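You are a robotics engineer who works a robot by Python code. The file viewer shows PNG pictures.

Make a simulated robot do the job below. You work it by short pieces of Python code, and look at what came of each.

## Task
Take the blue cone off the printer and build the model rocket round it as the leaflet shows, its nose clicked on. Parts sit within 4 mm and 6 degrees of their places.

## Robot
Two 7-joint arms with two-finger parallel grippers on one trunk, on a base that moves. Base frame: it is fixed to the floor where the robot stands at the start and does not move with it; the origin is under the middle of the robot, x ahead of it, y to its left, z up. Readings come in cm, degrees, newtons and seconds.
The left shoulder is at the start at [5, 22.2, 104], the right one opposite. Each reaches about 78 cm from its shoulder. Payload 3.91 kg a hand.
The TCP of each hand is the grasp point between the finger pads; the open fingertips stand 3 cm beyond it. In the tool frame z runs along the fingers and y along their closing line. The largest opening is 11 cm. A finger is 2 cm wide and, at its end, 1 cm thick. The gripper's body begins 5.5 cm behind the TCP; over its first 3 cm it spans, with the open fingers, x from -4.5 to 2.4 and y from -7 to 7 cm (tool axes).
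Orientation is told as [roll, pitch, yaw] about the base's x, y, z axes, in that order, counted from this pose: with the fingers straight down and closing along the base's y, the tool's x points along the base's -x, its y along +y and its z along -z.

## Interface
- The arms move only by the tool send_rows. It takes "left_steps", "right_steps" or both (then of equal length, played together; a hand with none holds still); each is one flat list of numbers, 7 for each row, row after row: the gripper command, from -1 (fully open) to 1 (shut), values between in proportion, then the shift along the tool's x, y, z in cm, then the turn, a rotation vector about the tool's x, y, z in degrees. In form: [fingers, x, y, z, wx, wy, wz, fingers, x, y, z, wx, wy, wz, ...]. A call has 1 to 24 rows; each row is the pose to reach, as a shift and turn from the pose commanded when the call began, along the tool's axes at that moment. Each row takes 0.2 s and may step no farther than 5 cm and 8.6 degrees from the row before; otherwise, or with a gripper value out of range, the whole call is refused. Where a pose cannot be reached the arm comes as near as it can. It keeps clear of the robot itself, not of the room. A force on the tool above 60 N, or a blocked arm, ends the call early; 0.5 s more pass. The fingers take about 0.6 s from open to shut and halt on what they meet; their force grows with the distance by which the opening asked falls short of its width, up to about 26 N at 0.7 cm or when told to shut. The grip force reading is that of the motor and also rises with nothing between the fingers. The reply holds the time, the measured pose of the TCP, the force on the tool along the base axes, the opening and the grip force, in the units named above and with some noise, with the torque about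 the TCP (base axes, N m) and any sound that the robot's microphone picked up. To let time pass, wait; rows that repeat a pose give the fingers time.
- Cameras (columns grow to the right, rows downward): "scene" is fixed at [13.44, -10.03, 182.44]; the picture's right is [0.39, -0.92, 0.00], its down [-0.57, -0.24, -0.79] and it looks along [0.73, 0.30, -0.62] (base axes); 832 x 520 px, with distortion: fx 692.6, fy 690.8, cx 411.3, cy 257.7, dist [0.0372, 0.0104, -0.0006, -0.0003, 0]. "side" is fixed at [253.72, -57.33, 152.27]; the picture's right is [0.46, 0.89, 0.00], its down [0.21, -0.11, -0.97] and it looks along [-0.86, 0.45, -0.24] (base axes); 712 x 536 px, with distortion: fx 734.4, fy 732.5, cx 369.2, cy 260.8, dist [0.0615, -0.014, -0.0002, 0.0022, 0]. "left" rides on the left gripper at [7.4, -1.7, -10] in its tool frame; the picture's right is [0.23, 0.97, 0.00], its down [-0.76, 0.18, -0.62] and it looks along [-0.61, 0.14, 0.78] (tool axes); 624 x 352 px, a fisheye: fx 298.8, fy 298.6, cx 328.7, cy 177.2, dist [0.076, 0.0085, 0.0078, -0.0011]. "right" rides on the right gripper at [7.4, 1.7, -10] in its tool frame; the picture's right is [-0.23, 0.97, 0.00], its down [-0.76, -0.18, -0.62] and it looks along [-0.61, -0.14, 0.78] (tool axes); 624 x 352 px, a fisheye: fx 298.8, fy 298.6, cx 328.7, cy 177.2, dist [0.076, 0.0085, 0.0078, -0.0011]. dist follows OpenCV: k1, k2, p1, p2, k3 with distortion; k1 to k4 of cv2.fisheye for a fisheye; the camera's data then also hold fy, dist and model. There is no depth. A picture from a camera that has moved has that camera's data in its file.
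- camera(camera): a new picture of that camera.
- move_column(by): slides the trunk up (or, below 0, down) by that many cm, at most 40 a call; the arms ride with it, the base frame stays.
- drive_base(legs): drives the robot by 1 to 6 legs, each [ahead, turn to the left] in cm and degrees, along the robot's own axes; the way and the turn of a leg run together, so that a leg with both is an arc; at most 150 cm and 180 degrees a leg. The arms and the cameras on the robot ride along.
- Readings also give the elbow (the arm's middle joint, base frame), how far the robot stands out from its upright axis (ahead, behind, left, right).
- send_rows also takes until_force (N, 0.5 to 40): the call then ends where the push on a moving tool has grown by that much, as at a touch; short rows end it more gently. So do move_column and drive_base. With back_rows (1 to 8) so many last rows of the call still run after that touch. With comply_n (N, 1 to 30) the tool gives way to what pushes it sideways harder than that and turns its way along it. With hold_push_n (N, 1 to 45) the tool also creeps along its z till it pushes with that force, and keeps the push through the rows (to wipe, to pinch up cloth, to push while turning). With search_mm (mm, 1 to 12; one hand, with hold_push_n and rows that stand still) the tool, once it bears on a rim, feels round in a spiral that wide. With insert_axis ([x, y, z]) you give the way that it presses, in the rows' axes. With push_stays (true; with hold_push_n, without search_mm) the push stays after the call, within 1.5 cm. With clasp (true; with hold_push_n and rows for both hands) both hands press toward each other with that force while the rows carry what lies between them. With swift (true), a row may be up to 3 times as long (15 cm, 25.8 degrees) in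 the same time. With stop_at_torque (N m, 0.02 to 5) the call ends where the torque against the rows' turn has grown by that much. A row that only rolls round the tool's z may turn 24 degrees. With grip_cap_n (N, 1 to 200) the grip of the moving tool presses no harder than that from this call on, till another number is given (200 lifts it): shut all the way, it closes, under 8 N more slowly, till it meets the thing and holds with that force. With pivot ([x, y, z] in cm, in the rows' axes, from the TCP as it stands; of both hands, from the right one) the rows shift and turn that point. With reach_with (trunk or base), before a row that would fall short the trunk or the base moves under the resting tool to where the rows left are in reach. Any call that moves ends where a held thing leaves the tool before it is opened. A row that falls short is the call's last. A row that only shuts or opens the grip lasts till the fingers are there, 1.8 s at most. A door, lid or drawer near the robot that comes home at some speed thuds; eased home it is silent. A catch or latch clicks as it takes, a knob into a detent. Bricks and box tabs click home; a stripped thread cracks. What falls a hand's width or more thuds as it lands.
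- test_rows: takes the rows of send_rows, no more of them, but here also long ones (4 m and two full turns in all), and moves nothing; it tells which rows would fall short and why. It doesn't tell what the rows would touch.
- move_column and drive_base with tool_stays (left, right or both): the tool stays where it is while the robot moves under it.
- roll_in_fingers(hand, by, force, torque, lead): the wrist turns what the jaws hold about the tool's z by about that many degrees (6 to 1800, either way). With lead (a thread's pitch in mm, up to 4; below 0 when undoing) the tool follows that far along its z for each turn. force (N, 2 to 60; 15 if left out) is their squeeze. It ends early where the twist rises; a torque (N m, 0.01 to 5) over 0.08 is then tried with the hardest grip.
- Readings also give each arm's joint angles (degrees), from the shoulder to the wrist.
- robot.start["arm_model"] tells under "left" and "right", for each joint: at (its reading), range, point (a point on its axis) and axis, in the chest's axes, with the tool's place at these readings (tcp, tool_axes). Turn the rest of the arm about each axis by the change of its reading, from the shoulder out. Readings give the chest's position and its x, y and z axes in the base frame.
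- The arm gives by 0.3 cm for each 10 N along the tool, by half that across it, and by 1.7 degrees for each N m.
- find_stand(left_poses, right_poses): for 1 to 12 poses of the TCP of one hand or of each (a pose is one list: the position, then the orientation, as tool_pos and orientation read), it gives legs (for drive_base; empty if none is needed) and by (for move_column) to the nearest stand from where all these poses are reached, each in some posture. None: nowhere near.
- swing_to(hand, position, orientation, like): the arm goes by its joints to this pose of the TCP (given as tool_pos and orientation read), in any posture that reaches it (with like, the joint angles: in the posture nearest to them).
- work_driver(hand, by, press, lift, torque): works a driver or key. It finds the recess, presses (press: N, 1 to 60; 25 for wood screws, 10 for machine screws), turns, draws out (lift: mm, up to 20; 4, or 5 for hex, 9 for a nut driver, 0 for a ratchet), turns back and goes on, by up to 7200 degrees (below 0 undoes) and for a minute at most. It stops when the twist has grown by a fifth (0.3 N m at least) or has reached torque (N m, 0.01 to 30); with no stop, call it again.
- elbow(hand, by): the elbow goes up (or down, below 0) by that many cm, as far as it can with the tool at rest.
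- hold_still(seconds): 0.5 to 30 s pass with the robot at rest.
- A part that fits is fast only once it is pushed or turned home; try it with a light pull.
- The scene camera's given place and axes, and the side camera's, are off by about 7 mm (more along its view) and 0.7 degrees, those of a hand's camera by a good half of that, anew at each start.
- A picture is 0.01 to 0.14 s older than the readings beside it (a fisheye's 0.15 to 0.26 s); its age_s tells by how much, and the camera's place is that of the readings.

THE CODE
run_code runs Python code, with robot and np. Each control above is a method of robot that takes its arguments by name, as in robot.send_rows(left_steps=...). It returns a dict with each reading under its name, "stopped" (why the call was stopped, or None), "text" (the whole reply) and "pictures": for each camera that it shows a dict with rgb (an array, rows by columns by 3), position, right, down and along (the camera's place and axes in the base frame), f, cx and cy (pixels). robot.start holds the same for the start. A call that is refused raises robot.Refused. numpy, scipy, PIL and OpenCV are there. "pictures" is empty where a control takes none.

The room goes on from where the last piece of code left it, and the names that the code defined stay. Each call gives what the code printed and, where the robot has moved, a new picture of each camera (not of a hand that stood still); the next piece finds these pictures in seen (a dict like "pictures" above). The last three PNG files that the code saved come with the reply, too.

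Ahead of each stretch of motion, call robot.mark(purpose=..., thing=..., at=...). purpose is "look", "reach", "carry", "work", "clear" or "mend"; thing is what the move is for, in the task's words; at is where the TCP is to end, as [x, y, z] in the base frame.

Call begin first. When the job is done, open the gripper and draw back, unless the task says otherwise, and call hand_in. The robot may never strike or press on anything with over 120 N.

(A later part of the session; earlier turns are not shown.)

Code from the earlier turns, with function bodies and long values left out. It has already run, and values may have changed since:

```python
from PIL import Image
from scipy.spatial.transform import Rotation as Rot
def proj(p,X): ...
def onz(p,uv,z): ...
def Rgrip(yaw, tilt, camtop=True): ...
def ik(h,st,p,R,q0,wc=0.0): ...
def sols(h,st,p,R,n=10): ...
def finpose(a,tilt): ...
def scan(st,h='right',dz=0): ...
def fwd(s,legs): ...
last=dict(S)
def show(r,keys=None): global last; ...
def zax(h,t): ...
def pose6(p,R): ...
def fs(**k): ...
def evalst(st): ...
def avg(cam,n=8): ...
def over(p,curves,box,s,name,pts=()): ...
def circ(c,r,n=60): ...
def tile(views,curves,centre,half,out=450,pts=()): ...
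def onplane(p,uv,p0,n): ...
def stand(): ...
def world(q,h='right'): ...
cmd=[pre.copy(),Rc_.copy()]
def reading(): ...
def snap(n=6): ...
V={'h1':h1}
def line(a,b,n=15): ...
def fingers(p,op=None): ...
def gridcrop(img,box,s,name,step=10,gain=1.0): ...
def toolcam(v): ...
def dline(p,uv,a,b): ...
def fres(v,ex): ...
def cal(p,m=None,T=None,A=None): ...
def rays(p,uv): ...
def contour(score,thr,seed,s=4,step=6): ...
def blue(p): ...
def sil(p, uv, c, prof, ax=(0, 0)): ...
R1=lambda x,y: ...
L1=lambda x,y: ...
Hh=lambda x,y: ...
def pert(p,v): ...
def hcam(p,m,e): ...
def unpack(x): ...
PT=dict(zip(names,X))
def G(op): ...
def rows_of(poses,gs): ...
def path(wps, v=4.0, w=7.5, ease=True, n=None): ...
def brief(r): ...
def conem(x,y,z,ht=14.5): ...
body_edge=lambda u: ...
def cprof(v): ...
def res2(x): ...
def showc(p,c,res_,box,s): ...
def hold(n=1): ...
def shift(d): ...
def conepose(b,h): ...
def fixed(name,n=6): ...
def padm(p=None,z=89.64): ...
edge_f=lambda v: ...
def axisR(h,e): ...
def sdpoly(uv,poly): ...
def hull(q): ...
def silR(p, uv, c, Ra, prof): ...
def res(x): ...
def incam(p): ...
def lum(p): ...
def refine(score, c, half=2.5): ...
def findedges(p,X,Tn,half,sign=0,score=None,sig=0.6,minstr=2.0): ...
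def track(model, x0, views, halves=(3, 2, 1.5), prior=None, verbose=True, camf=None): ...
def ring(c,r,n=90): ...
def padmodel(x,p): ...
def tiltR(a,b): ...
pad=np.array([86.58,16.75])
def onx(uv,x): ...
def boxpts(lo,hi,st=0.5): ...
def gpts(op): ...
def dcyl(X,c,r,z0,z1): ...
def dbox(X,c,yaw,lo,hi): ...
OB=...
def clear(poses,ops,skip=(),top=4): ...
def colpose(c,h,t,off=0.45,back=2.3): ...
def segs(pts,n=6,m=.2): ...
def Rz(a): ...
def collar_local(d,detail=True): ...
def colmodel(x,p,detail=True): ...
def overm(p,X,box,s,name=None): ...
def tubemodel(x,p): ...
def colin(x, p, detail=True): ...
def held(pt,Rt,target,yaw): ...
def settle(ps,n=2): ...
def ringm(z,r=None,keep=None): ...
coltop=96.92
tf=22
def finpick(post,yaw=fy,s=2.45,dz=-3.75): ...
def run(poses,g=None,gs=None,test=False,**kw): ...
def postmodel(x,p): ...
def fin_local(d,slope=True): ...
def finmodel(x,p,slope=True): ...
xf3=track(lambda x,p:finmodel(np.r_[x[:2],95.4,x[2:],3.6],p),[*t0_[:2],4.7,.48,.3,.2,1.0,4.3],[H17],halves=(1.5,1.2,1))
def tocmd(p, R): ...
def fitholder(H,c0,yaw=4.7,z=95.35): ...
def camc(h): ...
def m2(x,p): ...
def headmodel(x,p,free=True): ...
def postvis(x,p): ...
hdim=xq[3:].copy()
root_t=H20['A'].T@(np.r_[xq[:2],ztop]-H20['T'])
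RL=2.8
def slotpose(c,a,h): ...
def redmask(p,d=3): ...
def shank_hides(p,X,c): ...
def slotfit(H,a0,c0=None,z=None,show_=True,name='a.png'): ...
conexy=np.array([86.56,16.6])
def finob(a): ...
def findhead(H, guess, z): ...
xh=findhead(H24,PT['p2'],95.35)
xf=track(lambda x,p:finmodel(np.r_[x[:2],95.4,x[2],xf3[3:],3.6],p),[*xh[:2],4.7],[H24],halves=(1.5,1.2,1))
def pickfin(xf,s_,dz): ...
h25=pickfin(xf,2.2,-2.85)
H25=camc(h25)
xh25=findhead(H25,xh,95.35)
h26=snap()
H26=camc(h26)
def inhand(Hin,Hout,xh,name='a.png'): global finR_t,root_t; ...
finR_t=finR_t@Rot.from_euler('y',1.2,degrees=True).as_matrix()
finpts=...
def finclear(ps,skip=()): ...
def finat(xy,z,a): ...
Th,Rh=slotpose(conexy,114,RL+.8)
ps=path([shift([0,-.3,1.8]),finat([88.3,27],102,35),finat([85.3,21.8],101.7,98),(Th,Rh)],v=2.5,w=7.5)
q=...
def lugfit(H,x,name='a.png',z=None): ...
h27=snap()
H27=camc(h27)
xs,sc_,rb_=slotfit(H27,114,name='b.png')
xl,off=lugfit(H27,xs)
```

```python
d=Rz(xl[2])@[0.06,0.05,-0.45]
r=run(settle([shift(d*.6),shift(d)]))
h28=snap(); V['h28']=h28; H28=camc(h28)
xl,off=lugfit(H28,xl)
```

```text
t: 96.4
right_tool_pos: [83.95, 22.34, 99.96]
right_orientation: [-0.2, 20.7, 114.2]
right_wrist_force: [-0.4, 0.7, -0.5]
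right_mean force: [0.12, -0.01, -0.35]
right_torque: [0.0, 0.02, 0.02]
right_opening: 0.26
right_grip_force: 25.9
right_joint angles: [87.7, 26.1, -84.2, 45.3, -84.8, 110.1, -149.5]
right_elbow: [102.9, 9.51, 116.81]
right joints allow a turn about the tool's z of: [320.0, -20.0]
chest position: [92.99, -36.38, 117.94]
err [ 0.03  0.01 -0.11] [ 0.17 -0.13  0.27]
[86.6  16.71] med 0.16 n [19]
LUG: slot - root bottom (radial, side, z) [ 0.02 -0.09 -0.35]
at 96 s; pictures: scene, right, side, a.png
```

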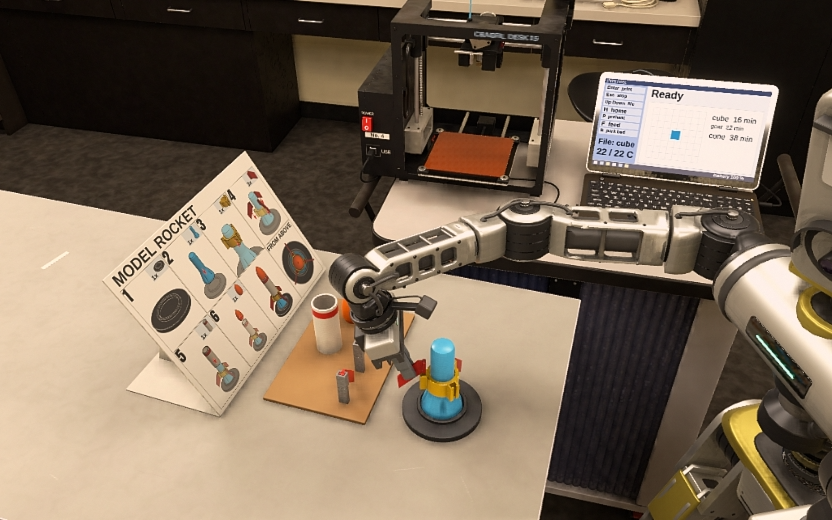

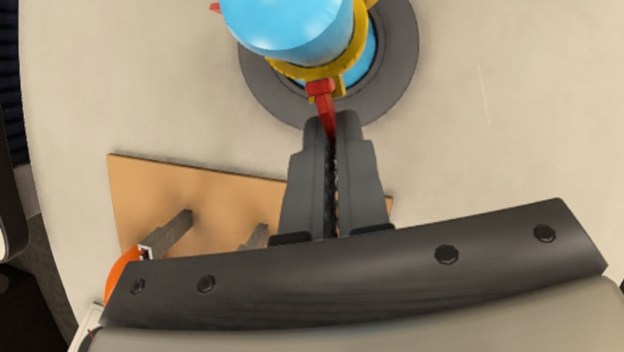

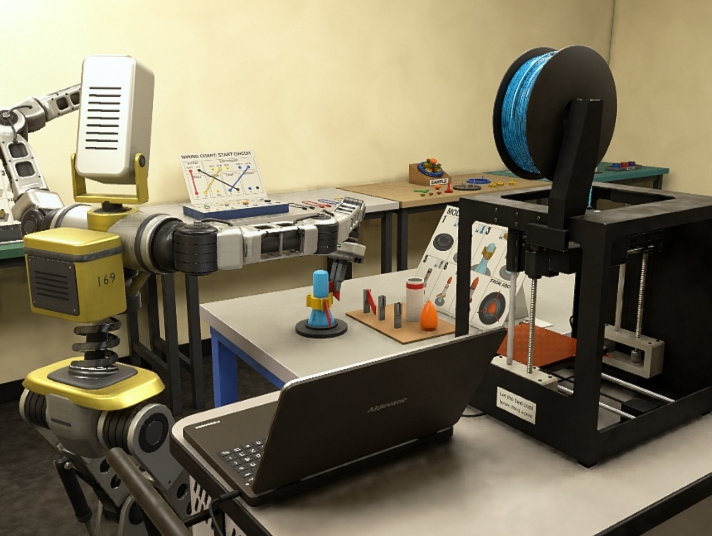

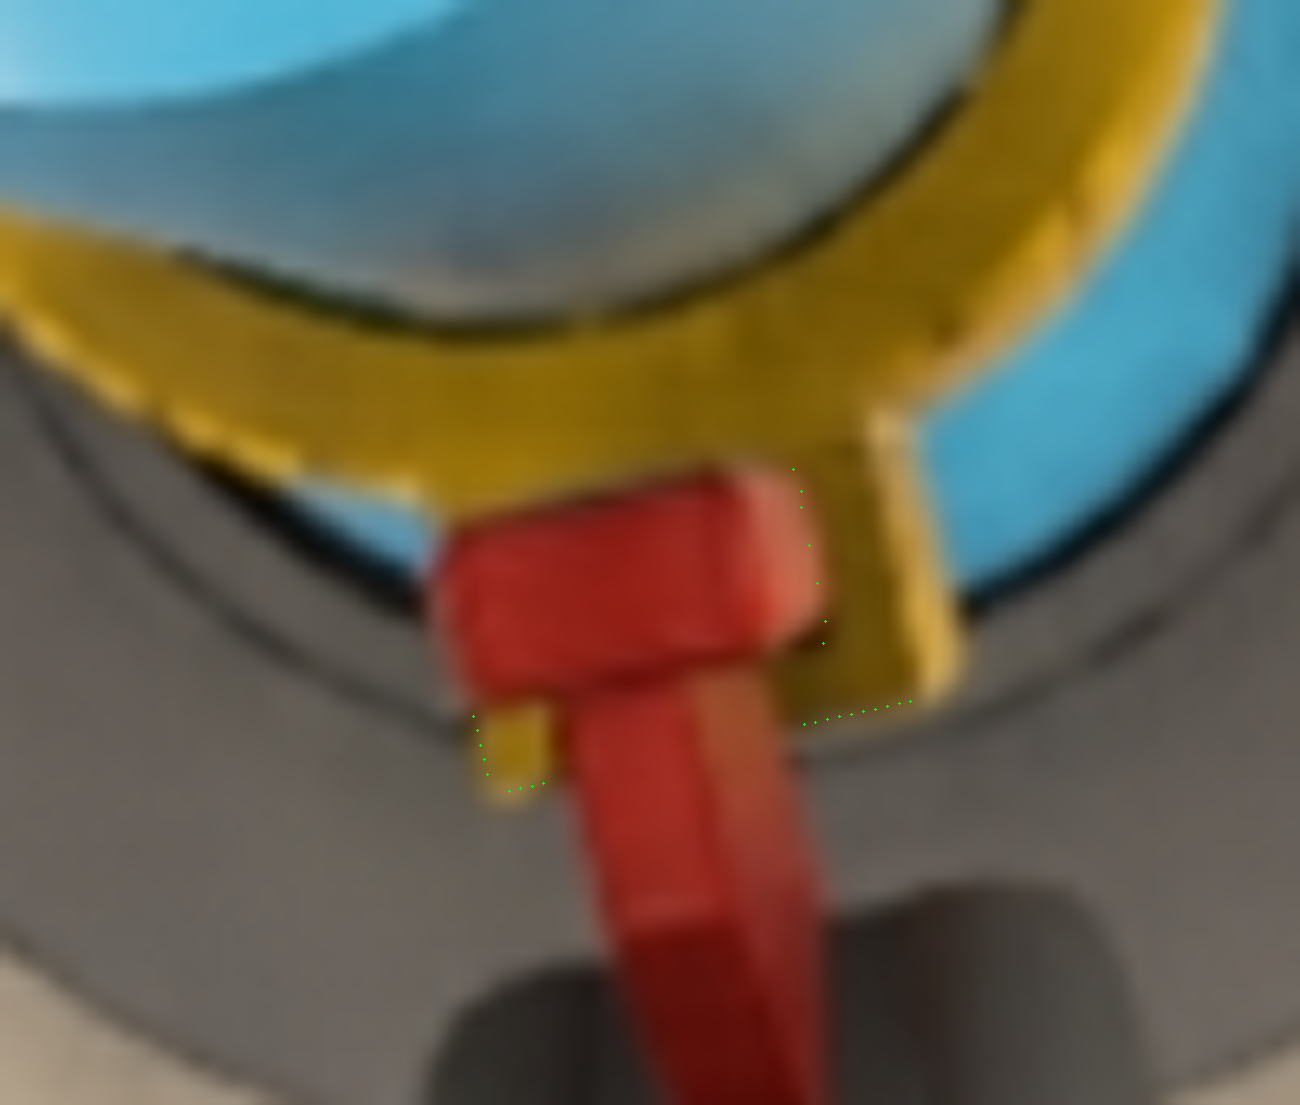

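```python
d=Rz(xl[2])@[0.01,-0.08,-0.08]
r=run(settle([shift(d)]))
h29=snap(); V['h29']=h29; H29=camc(h29)
xl,off=lugfit(H29,xl)
```

```text
t: 97.1
right_tool_pos: [84.07, 22.53, 99.95]
right_orientation: [-0.2, 20.6, 114.2]
right_wrist_force: [-0.1, -0.9, -0.2]
right_mean force: [-0.15, -0.07, -0.03]
right_torque: [0.01, 0.0, 0.0]
right_opening: 0.26
right_grip_force: 26.0
right_joint angles: [87.6, 26.3, -84.2, 45.4, -84.8, 110.0, -149.6]
right_elbow: [102.85, 9.39, 117.1]
right joints allow a turn about the tool's z of: [320.0, -20.0]
chest position: [92.98, -36.38, 117.94]
err [ 0.08  0.15 -0.04] [ 0.26 -0.09  0.27]
[86.64 16.74] med 0.08 n [22]
LUG: slot - root bottom (radial, side, z) [ 0.02 -0.06 -0.27]
at 97 s; pictures: scene, side, a.png
```

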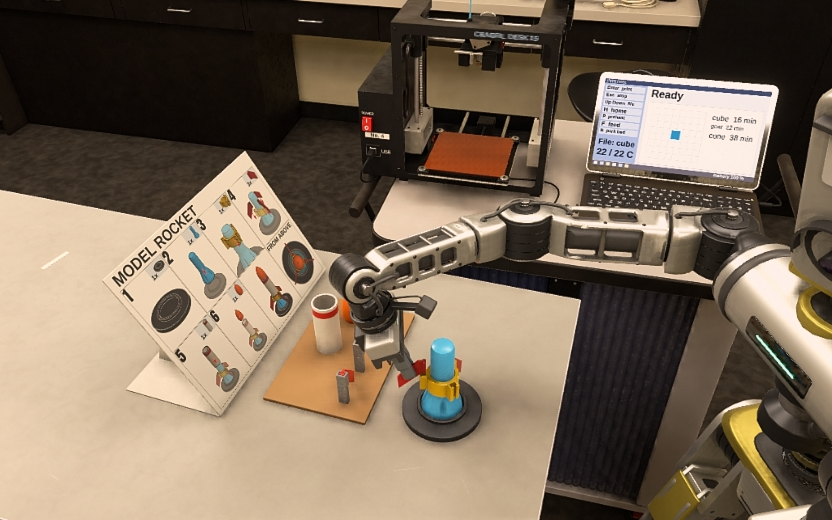

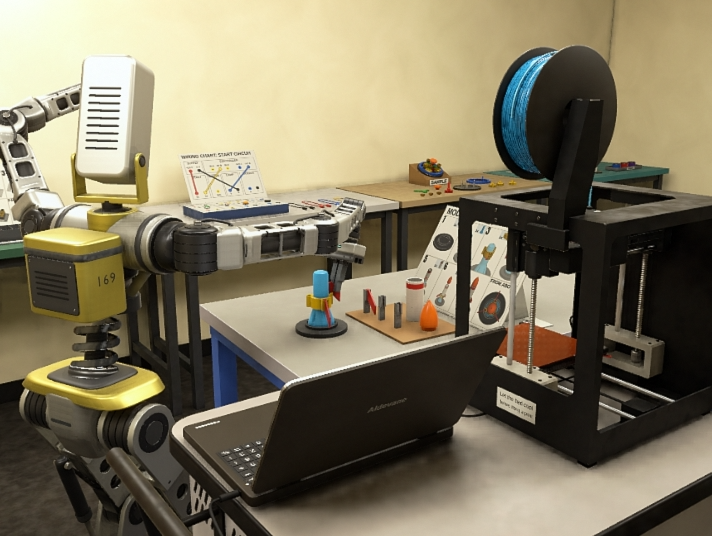

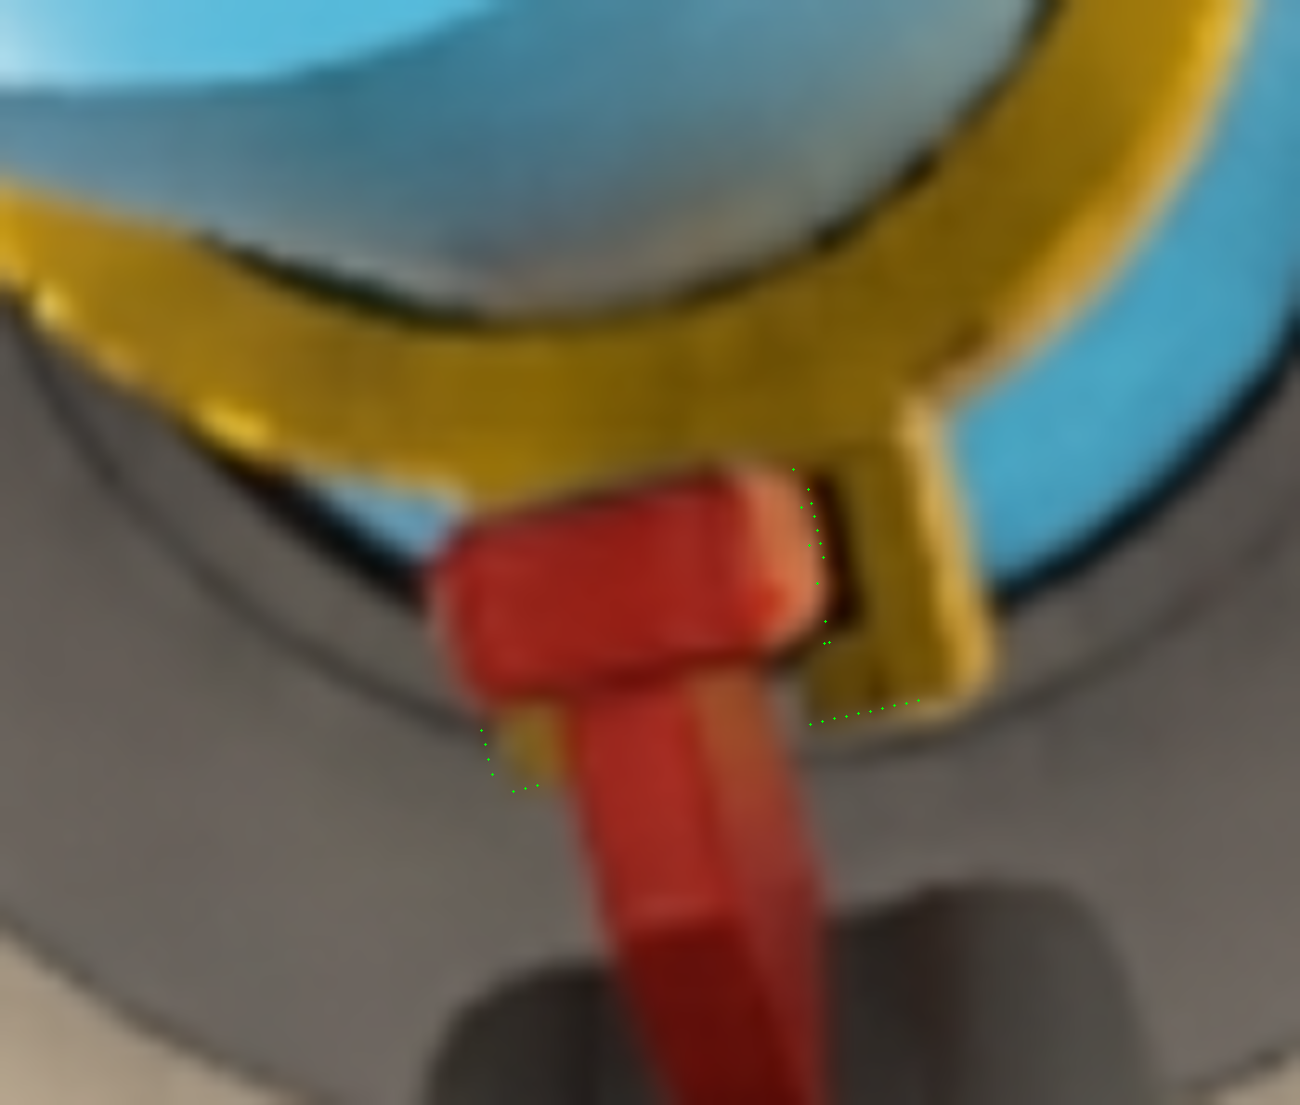

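```python
def insert(e=(0,0,0),f=2.5):
    zs=[.1,.22,.36,.5,.7,.95,1.25,1.6,1.95,2.3,2.6,2.85,3.05,3.2,3.35,3.5,3.65]; z0=reading()[0][2]
    r=run([shift(np.array(e)+[0,0,-z]) for z in zs],until_force=f); print('went',z0-reading()[0][2])
    h=snap(); gridcrop(h['rgb'],(240,10,400,140),7,'a.png',step=20); return h
h30=insert()
s30=fixed('scene'); d30=fixed('side'); Image.fromarray(tile([s30,d30],[],(*pad,95),10,out=600)).save('b.png')
```

```text
t: 100.5
right_tool_pos: [83.96, 22.44, 97.09]
right_orientation: [-0.2, 20.7, 114.2]
right_wrist_force: [0.9, 1.1, 0.1]
right_torque: [-0.04, 0.01, -0.03]
right_opening: 0.26
right_grip_force: 26.0
right_joint angles: [84.8, 25.8, -84.7, 44.5, -85.6, 107.0, -150.4]
right_elbow: [102.78, 9.27, 115.79]
right joints allow a turn about the tool's z of: [320.0, -20.0]
chest position: [92.98, -36.38, 117.94]
stopped in row 15 (right hand): the force on the tool changed by as much as was asked; the commanded pose now lies on the row's line, as far along as the tool got
went 2.8599999999999994
at 101 s; pictures: scene, right, side, a.png, b.png
```

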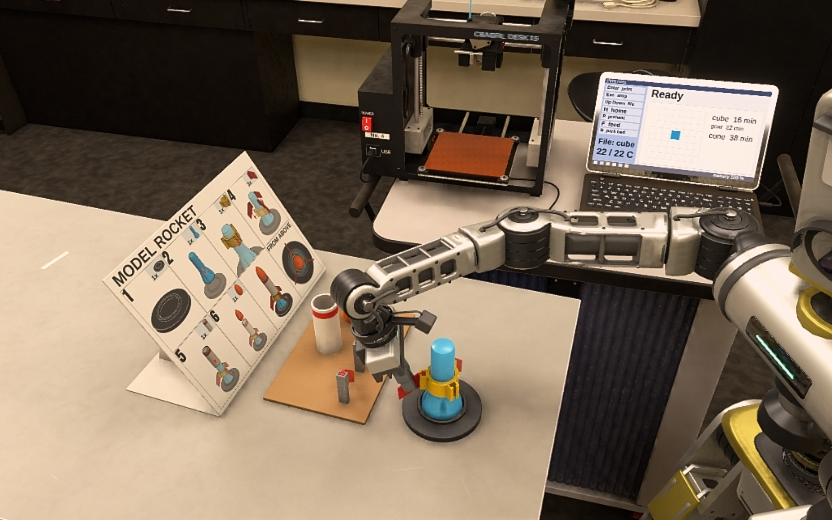

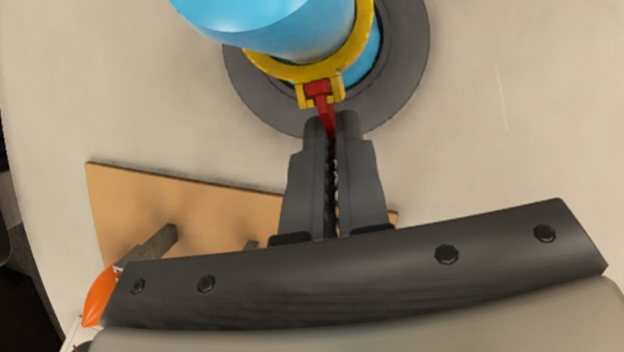

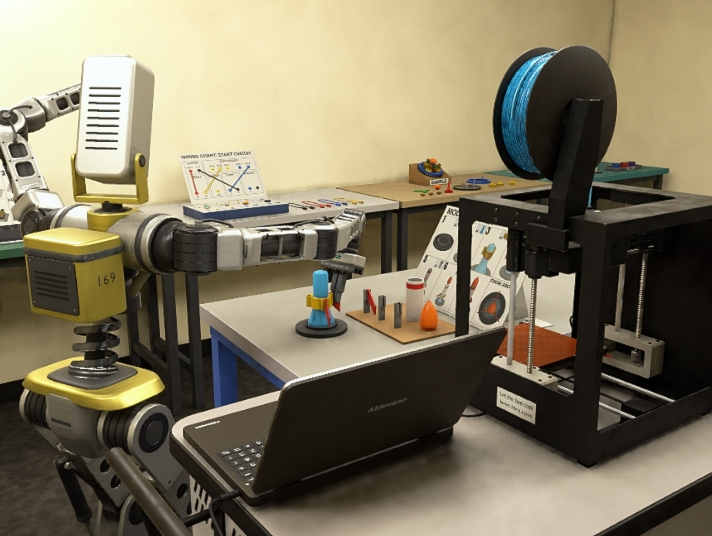

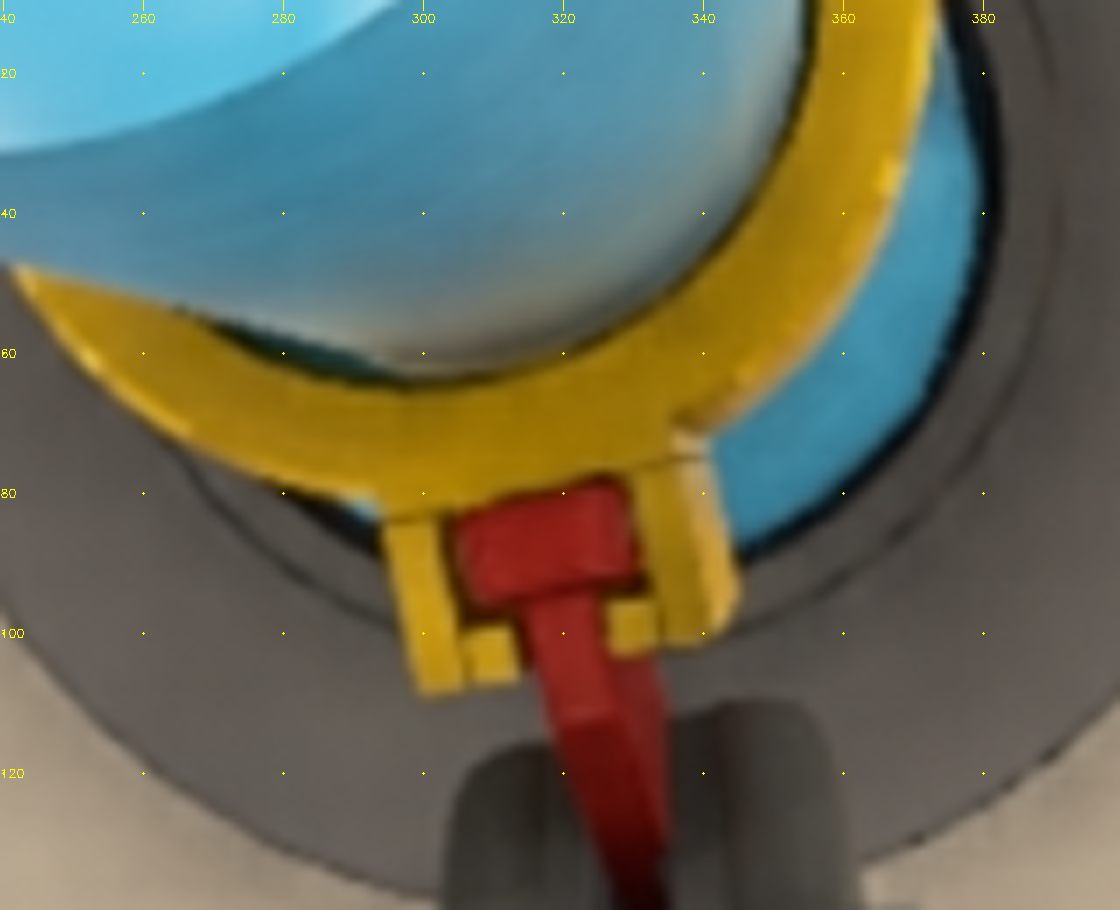

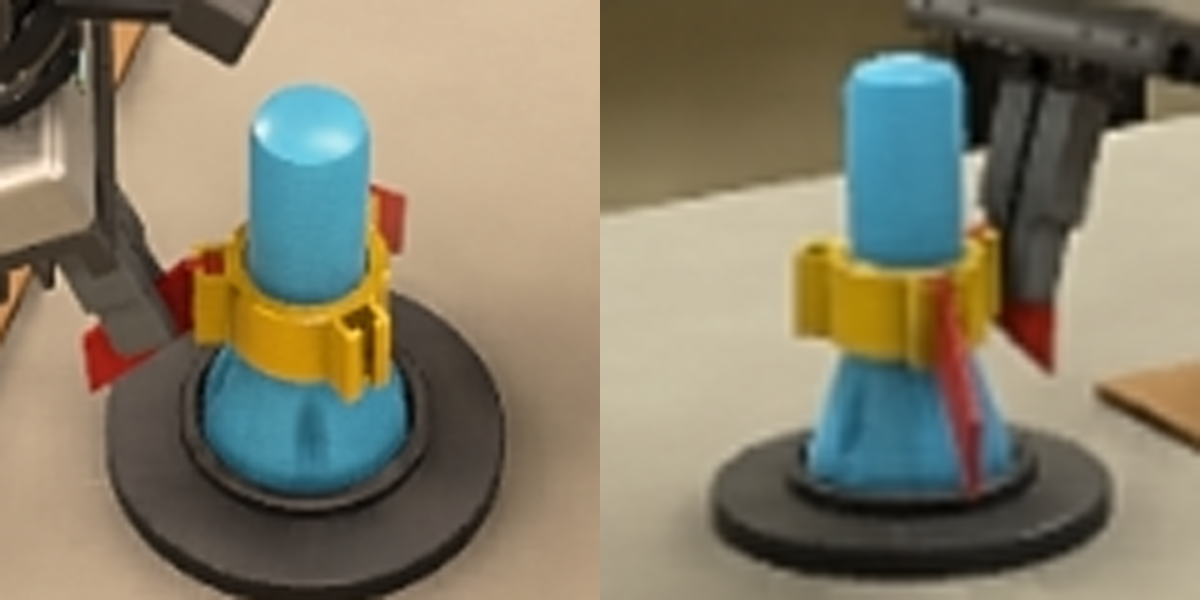

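```python
OB['finB']=finob(114.5); PT['p1'][:2]=[81.6,32.62]
Tf,Rf=finpick(PT['p1'],4.7,2.35,-3.4); pref=Tf+[0.3,0,3.4]
ps=path([(cmd[0]-3.5*cmd[1][:,2]+[0,0,1],cmd[1]),([84.6,29,102.3],Rgrip(235,22)),(pref+[0,-.3,2.5],Rgrip(188,22)),(pref,Rf)],v=3.2,w=8)
cl=clear(ps,2.6); print(len(ps),cl,clear([(Tf,Rf)],2.6,skip=('fin1',))); t=run(ps+[(Tf,Rf)],test=True)
assert cl[0][0]>0.6 and 'every row' in t['text']
robot.mark(purpose='clear',thing='red fin',at=[float(v) for v in ps[1][0]])
r=run(hold(1),gs=[G(2.6)])
robot.mark(purpose='reach',thing='red fin',at=[float(v) for v in Tf])
r=run(settle(ps))
h31=snap(); V['h31']=h31; H31=camc(h31); s31=fixed('scene'); d31=fixed('side')
xh=findhead(H31,PT['p1'],95.35)
xf=track(lambda x,p:finmodel(np.r_[x[:2],95.4,x[2],xf3[3:],3.6],p),[*xh[:2],4.7],[H31],halves=(1.5,1.2,1))
over(H31,[postmodel(np.r_[xh[:2],95.35,xh[2],.63,.835],H31)[0],finmodel(np.r_[xf[:2],95.4,xf[2],xf3[3:],3.6],H31)[0]],np.array([280,45,380,175]),7,'a.png')
Image.fromarray(tile([s31,d31],[],(*pad,95),10,out=600)).save('b.png')
```

```text
17 [(1.08, ('fL', 'lug114'), 0), (1.08, ('fR', 'finB'), 0), (1.1, ('fR', 'lug114'), 0), (1.11, ('fL', 'finB'), 0)] [(0.88, ('fL', 'p1'), 0), (0.88, ('fR', 'p1'), 0), (1.51, ('body', 'tube'), 0), (1.93, ('fR', 'p2'), 0)]
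18 every row is in reach
t: 101.1
right_tool_pos: [83.98, 22.43, 97.05]
right_orientation: [-0.2, 20.7, 114.2]
right_wrist_force: [0.4, 0.2, 0.2]
right_mean force: [0.01, -0.11, 0.28]
right_torque: [0.01, -0.01, -0.01]
right_opening: 2.61
right_grip_force: 0.1
right_joint angles: [84.8, 26.0, -84.7, 44.6, -85.7, 107.1, -150.5]
right_elbow: [102.87, 9.11, 115.5]
right joints allow a turn about the tool's z of: [320.0, -20.0]
chest position: [92.98, -36.38, 117.94]
err [-0.01  0.05 -0.04] [ 0.17 -0.13  0.27]
t: 105.0
right_tool_pos: [85.39, 32.96, 98.22]
right_orientation: [-0.1, 21.9, 4.9]
right_wrist_force: [0.4, -0.6, 0.9]
right_mean force: [0.42, 0.13, -0.04]
right_torque: [0.0, 0.0, 0.01]
right_opening: 2.61
right_grip_force: 0.0
right_joint angles: [82.7, 37.9, -77.1, 43.8, -81.7, 79.6, -57.5]
right_elbow: [109.22, 9.76, 115.54]
right joints allow a turn about the tool's z of: [230.0, -110.0]
chest position: [92.98, -36.38, 117.94]
err [0.03 0.06 0.09] [-0.08 -0.11  0.24]
[81.56 32.68  4.58] med 0.2 n [26]
[81.57 32.66  4.84] med 0.1 n [71]
at 105 s; pictures: scene, right, side, a.png, b.png
```

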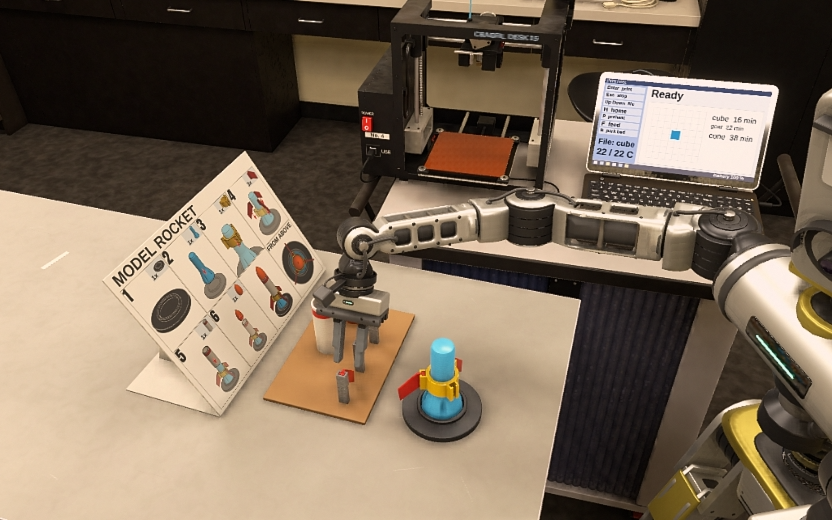

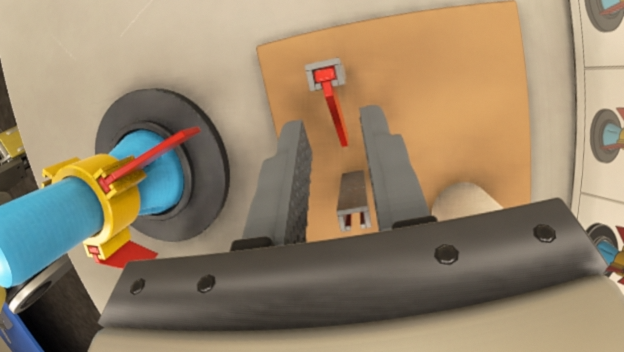

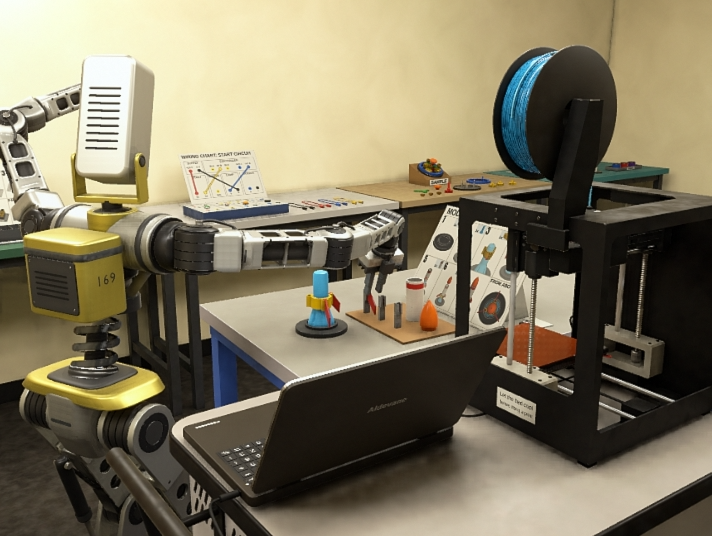

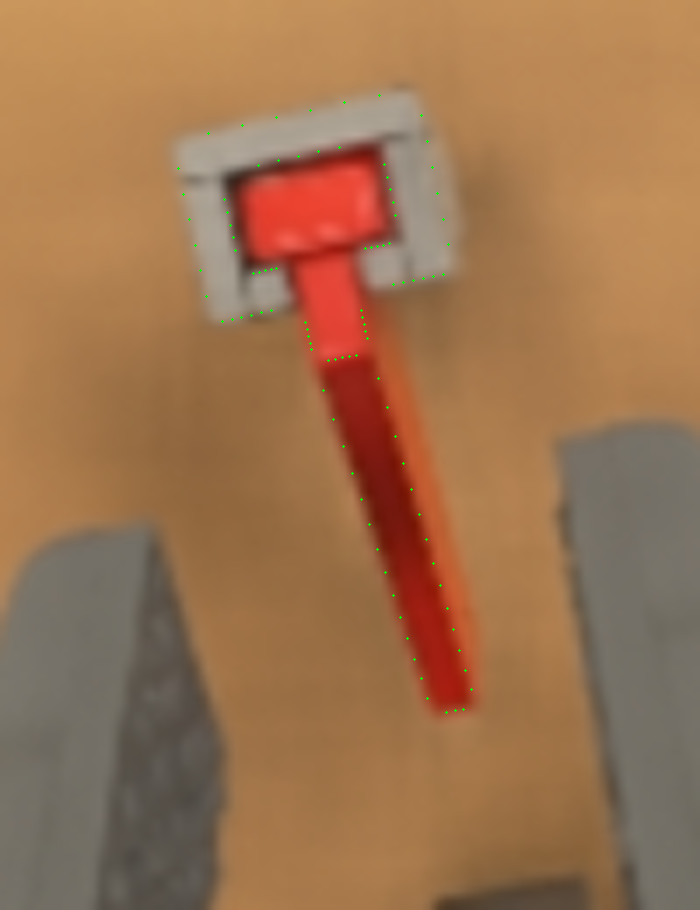

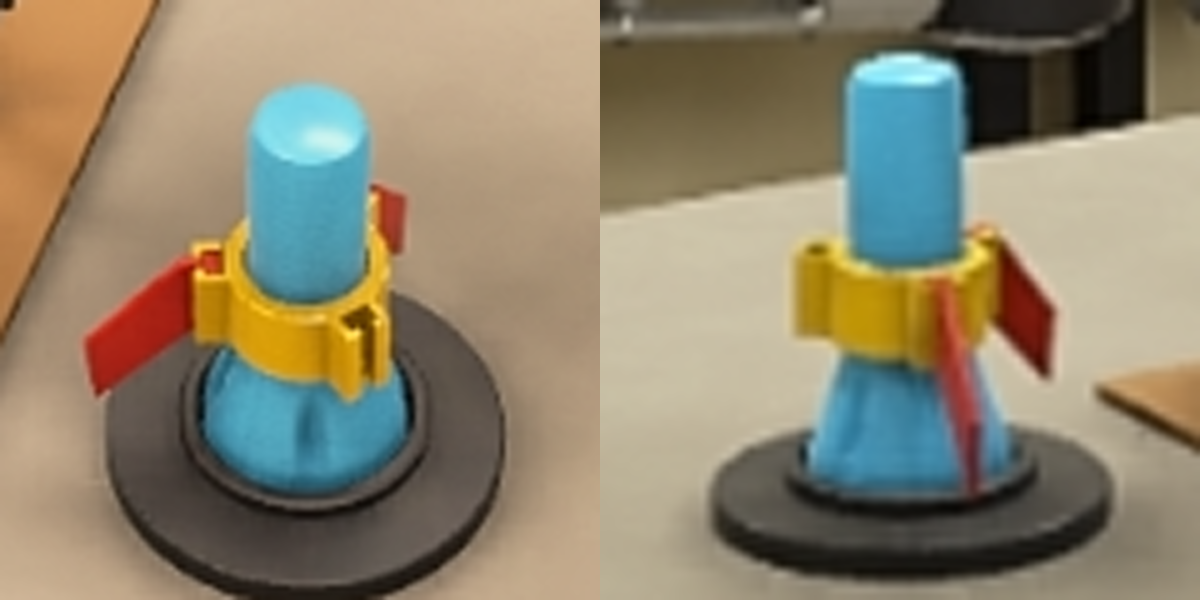

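```python
h32=pickfin(xf,2.35,-3.4); V['h32']=h32; H32=camc(h32)
xh32=findhead(H32,xh,95.35)
robot.mark(purpose='carry',thing='red fin',at=[82.7,11.3,96.3])
r=run(settle([shift([0,0,z]) for z in (.4,.9,1.4,1.9,2.4,2.8,3.1)]),until_force=8)
h33=snap(); V['h33']=h33; H33=camc(h33)
inhand(H32,H33,xh32)
finR_t=finR_t@Rot.from_euler('y',1.2,degrees=True).as_matrix()
OB.pop('fin1')
conexy=np.array([86.56,16.65])
Th,Rh=slotpose(conexy,234.3,RL+.8)
def orb(ang,r_,z,a): return finat(conexy+r_*np.array([np.cos(np.radians(ang)),np.sin(np.radians(ang))]),z,a)
ps=path([shift([0,-.3,2.2]),orb(75,9,103,-8),orb(10,5.5,102.8,-38),orb(-55,5,102.3,-72),orb(-110,4.6,101.5,-114),(Th,Rh)],v=2.6,w=7.8)
print(len(ps),clear(ps+[slotpose(conexy,234.3,0)],.3),finclear(ps)); t=run(ps+[slotpose(conexy,234.3,0)][:24-len(ps)],test=True)
```

```text
t: 106.8
right_tool_pos: [85.12, 32.91, 94.73]
right_orientation: [-0.1, 21.9, 5.0]
right_wrist_force: [0.7, 0.4, 1.0]
right_torque: [-0.01, -0.02, -0.01]
right_opening: 2.61
right_grip_force: 0.2
right_joint angles: [79.4, 36.2, -77.1, 41.3, -81.8, 76.3, -59.7]
right_elbow: [108.2, 9.66, 113.93]
right joints allow a turn about the tool's z of: [230.0, -110.0]
chest position: [92.98, -36.37, 117.94]
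err [ 0.09 -0.01 -0.  ] [-0.08 -0.11  0.44]
t: 107.6
right_tool_pos: [85.11, 32.9, 94.75]
right_orientation: [-0.1, 22.0, 4.6]
right_wrist_force: [-0.6, -0.3, 0.8]
right_mean force: [0.02, -0.04, 0.36]
right_torque: [-0.01, -0.03, 0.0]
right_opening: 0.32
right_grip_force: 26.2
right_joint angles: [79.3, 36.4, -77.2, 41.7, -81.9, 76.0, -58.9]
right_elbow: [108.33, 9.82, 113.69]
right joints allow a turn about the tool's z of: [230.0, -110.0]
chest position: [92.98, -36.38, 117.94]
err [ 0.08 -0.02  0.02] [-0.09 -0.01  0.04]
[81.65 32.62  4.58] med 0.11 n [30]
t: 109.6
right_tool_pos: [85.06, 32.97, 97.77]
right_orientation: [-0.1, 22.0, 4.6]
right_wrist_force: [-0.8, -0.4, -0.2]
right_mean force: [0.21, -0.07, -0.22]
right_torque: [-0.01, -0.01, 0.0]
right_opening: 0.32
right_grip_force: 26.5
right_joint angles: [82.4, 37.3, -77.0, 43.3, -82.0, 79.1, -57.2]
right_elbow: [108.59, 9.74, 115.25]
right joints allow a turn about the tool's z of: [230.0, -110.0]
chest position: [92.98, -36.38, 117.94]
err [ 0.03  0.05 -0.06] [-0.09 -0.01  0.04]
[81.7  32.62] med 0.29 n [49]
root top - holder [0.05 0.  ]
[ 3.34 -0.03  0.68]
22 [(0.69, ('fR', 'lug234'), 22), (0.7, ('fL', 'lug234'), 22), (1.41, ('fL', 'p1'), 0), (1.42, ('fR', 'p1'), 0)] [(0.57, 'lug234', 21), (0.8, 'collar', 21), (0.88, 'cone', 21), (1.02, 'p1', 0)]
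23 every row is in reach
at 110 s; pictures: scene, right, side, a.png
```

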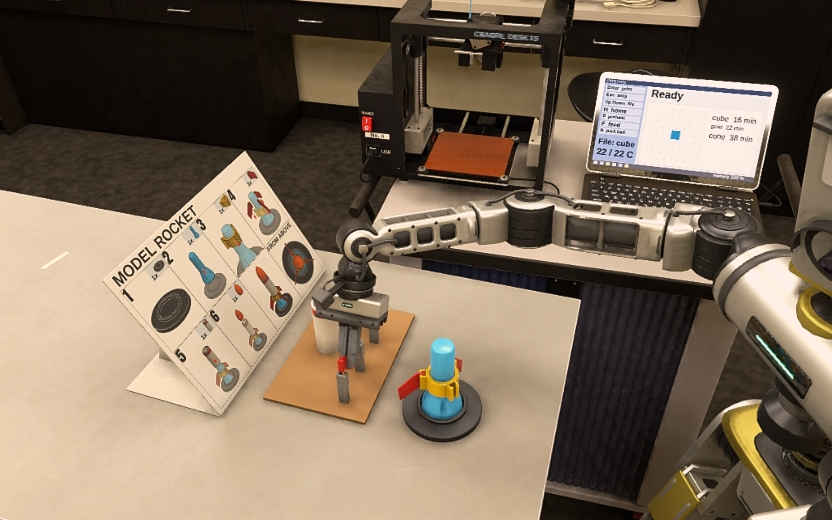

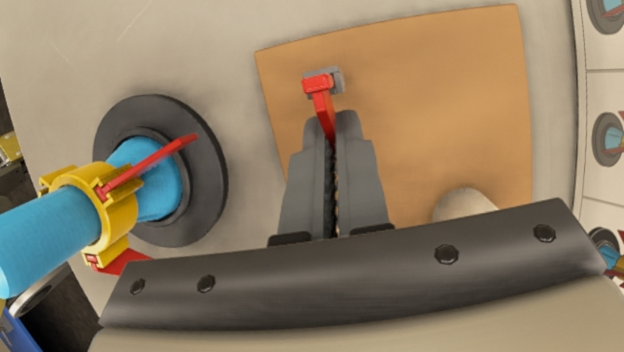

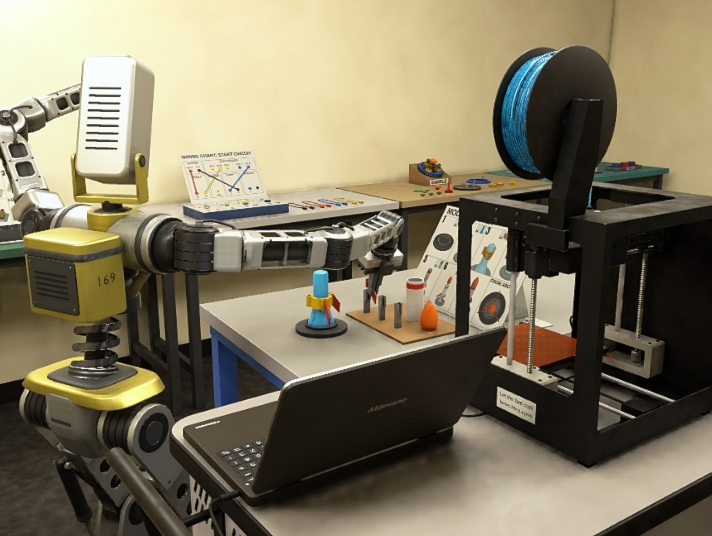

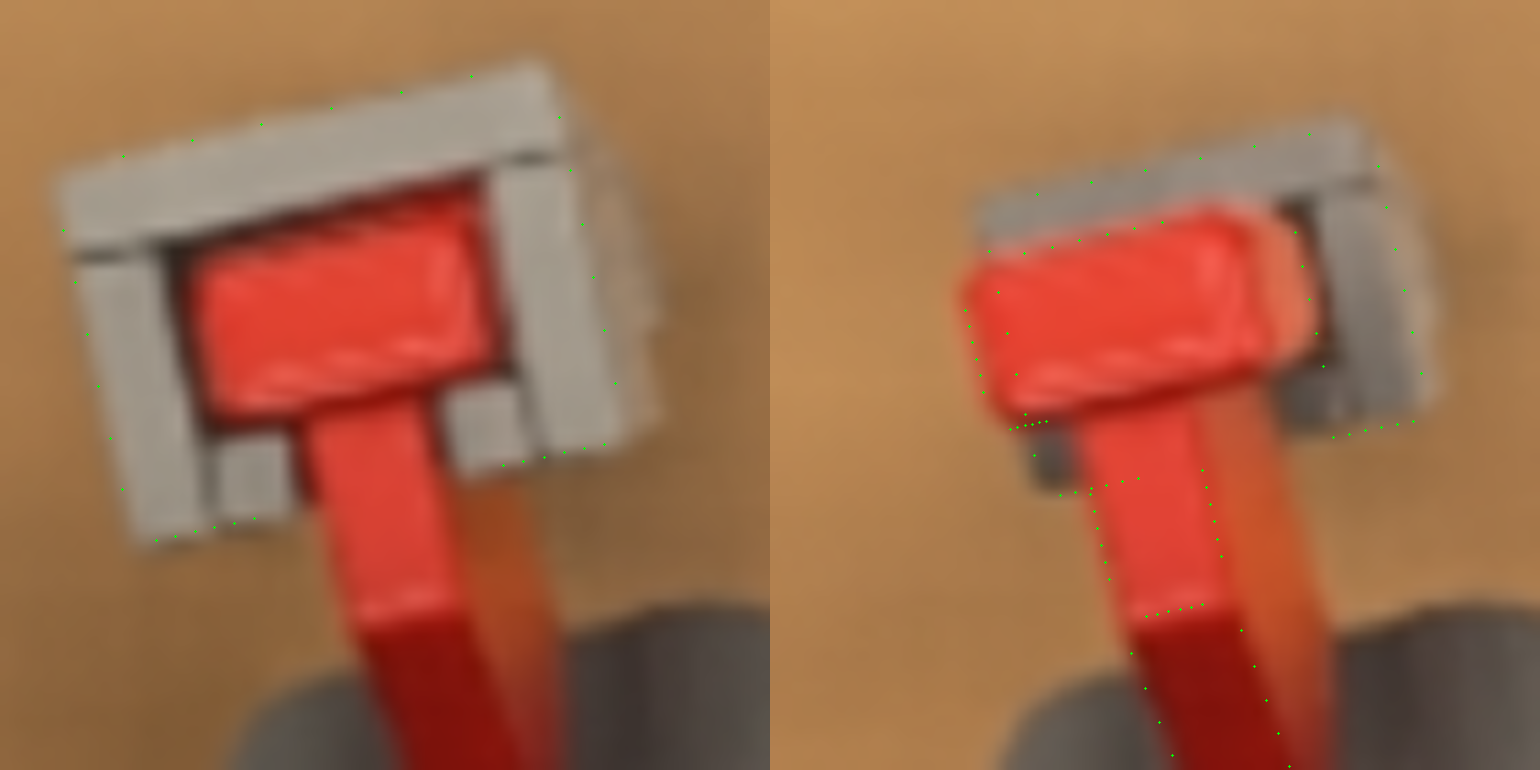

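```python
r=run(settle(ps))
h34=snap(); V['h34']=h34; H34=camc(h34)
xs,sc_,rb_=slotfit(H34,234.3,show_=False); xl,off=lugfit(H34,xs)
```

```text
t: 114.5
right_tool_pos: [82.73, 11.46, 99.89]
right_orientation: [0.1, 21.0, -125.3]
right_wrist_force: [0.4, -0.3, -0.3]
right_mean force: [-0.23, 0.04, -0.62]
right_torque: [0.0, 0.0, 0.03]
right_opening: 0.32
right_grip_force: 25.4
right_joint angles: [92.5, 35.2, -93.6, 103.7, -102.9, 102.8, 136.3]
right_elbow: [107.36, 10.03, 118.87]
right joints allow a turn about the tool's z of: [40.0, -310.0]
chest position: [93.04, -36.45, 117.89]
err [-0.12  0.02 -0.08] [ 0.11 -0.19  0.36]
[ 86.38  16.72 242.34] med 0.29 n [52]
slot - root bottom (radial, side, z) [ 0.05  0.24 -0.8 ] yaw diff 368.04
[86.41 16.75] med 0.28 n [19]
LUG: slot - root bottom (radial, side, z) [ 0.01  0.25 -0.8 ]
at 115 s; pictures: scene, right, side, a.png
```

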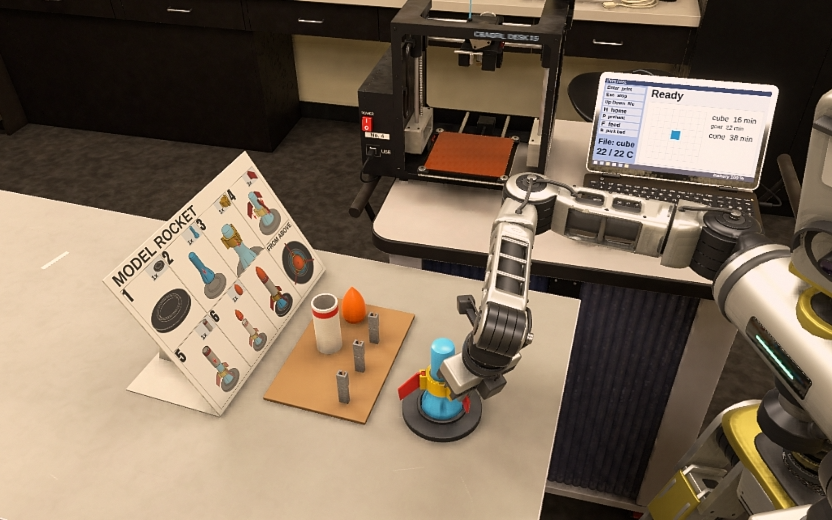

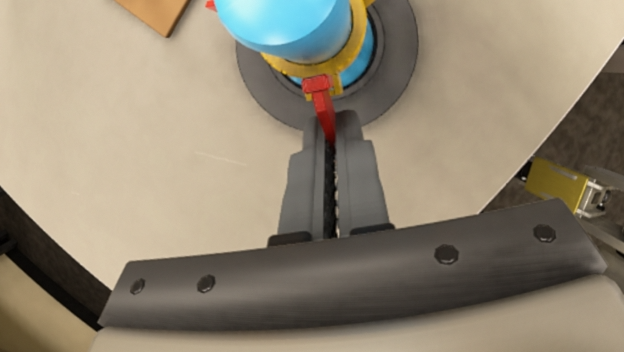

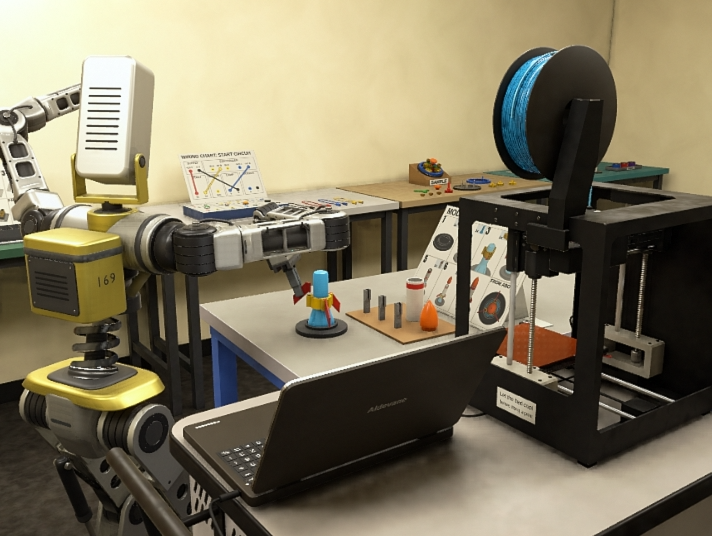

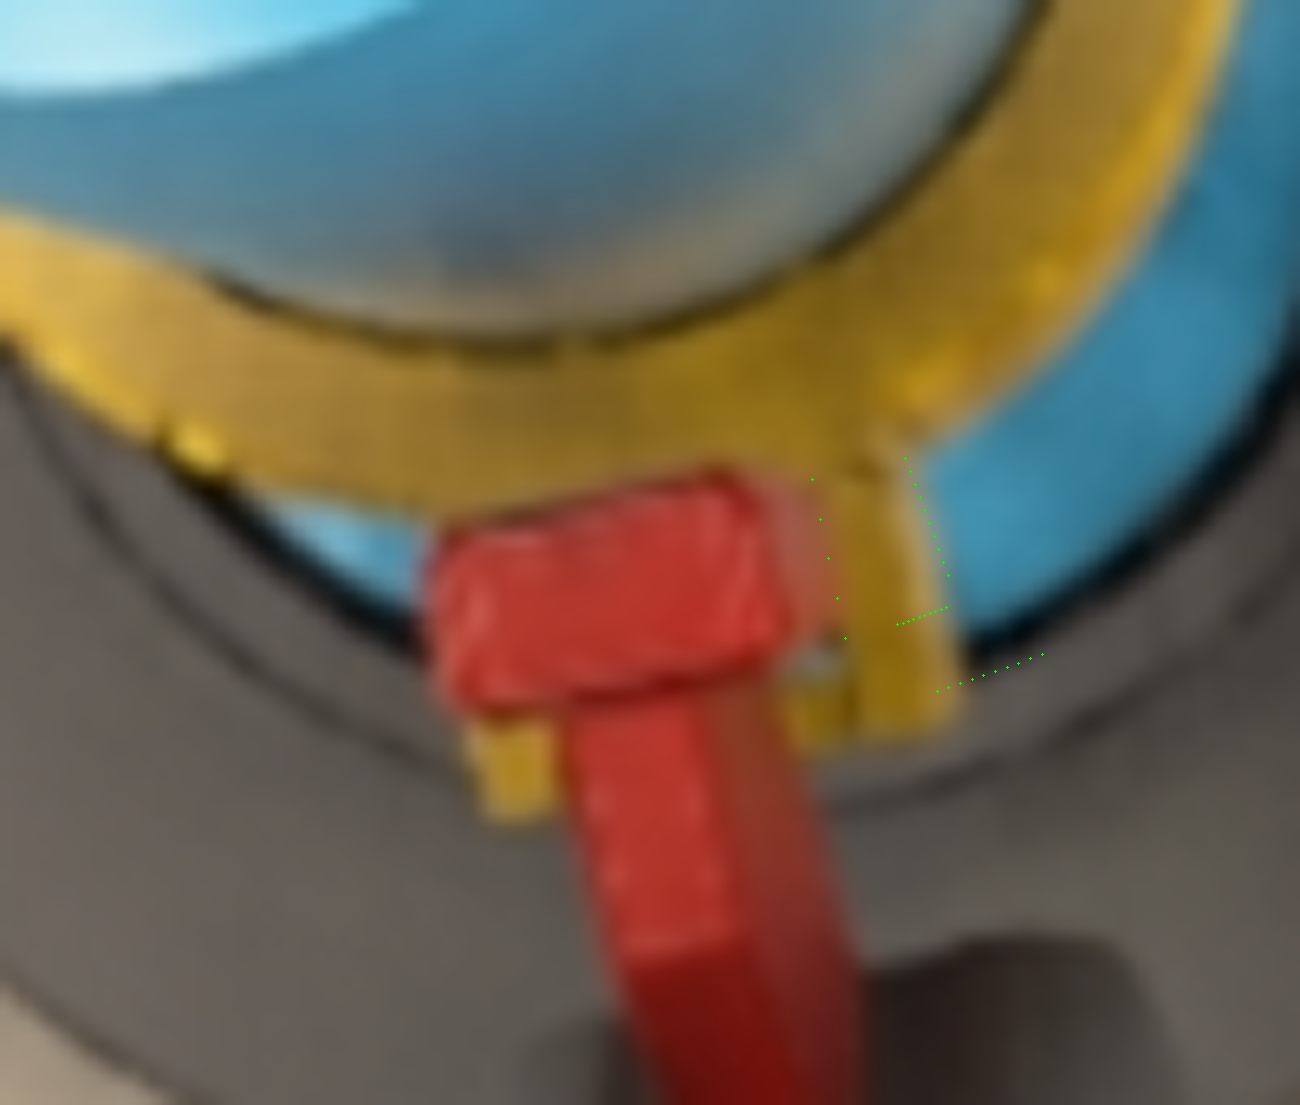

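```python
u=proj(H34,H34['T']+H34['A']@root_t)[0].astype(int)-45
def Z(x,y): return u+np.array([x,y])/13-.5
cL=onz(H34,Z(487,829),coltop); cR=onz(H34,Z(932,738),coltop); ci=onz(H34,Z(845,672),coltop)
print(np.linalg.norm(cL-cR),np.degrees(np.arctan2(*(cR-cL)[1::-1]))-90)
c0=cL[:2]-(Rz(234.3)@[3.665,-.835,0])[:2]; print(c0,ci[:2]-(Rz(234.3)@[3.385,.545,0])[:2])
xl,off=lugfit(H34,np.r_[c0,234.3])
```

```text
1.6908052683796868 -126.10874046213448
[86.34 16.72] [86.39 16.7 ]
[86.35 16.73] med 0.19 n [23]
LUG: slot - root bottom (radial, side, z) [ 0.06 -0.21 -0.8 ]
at 115 s; pictures: a.png
```

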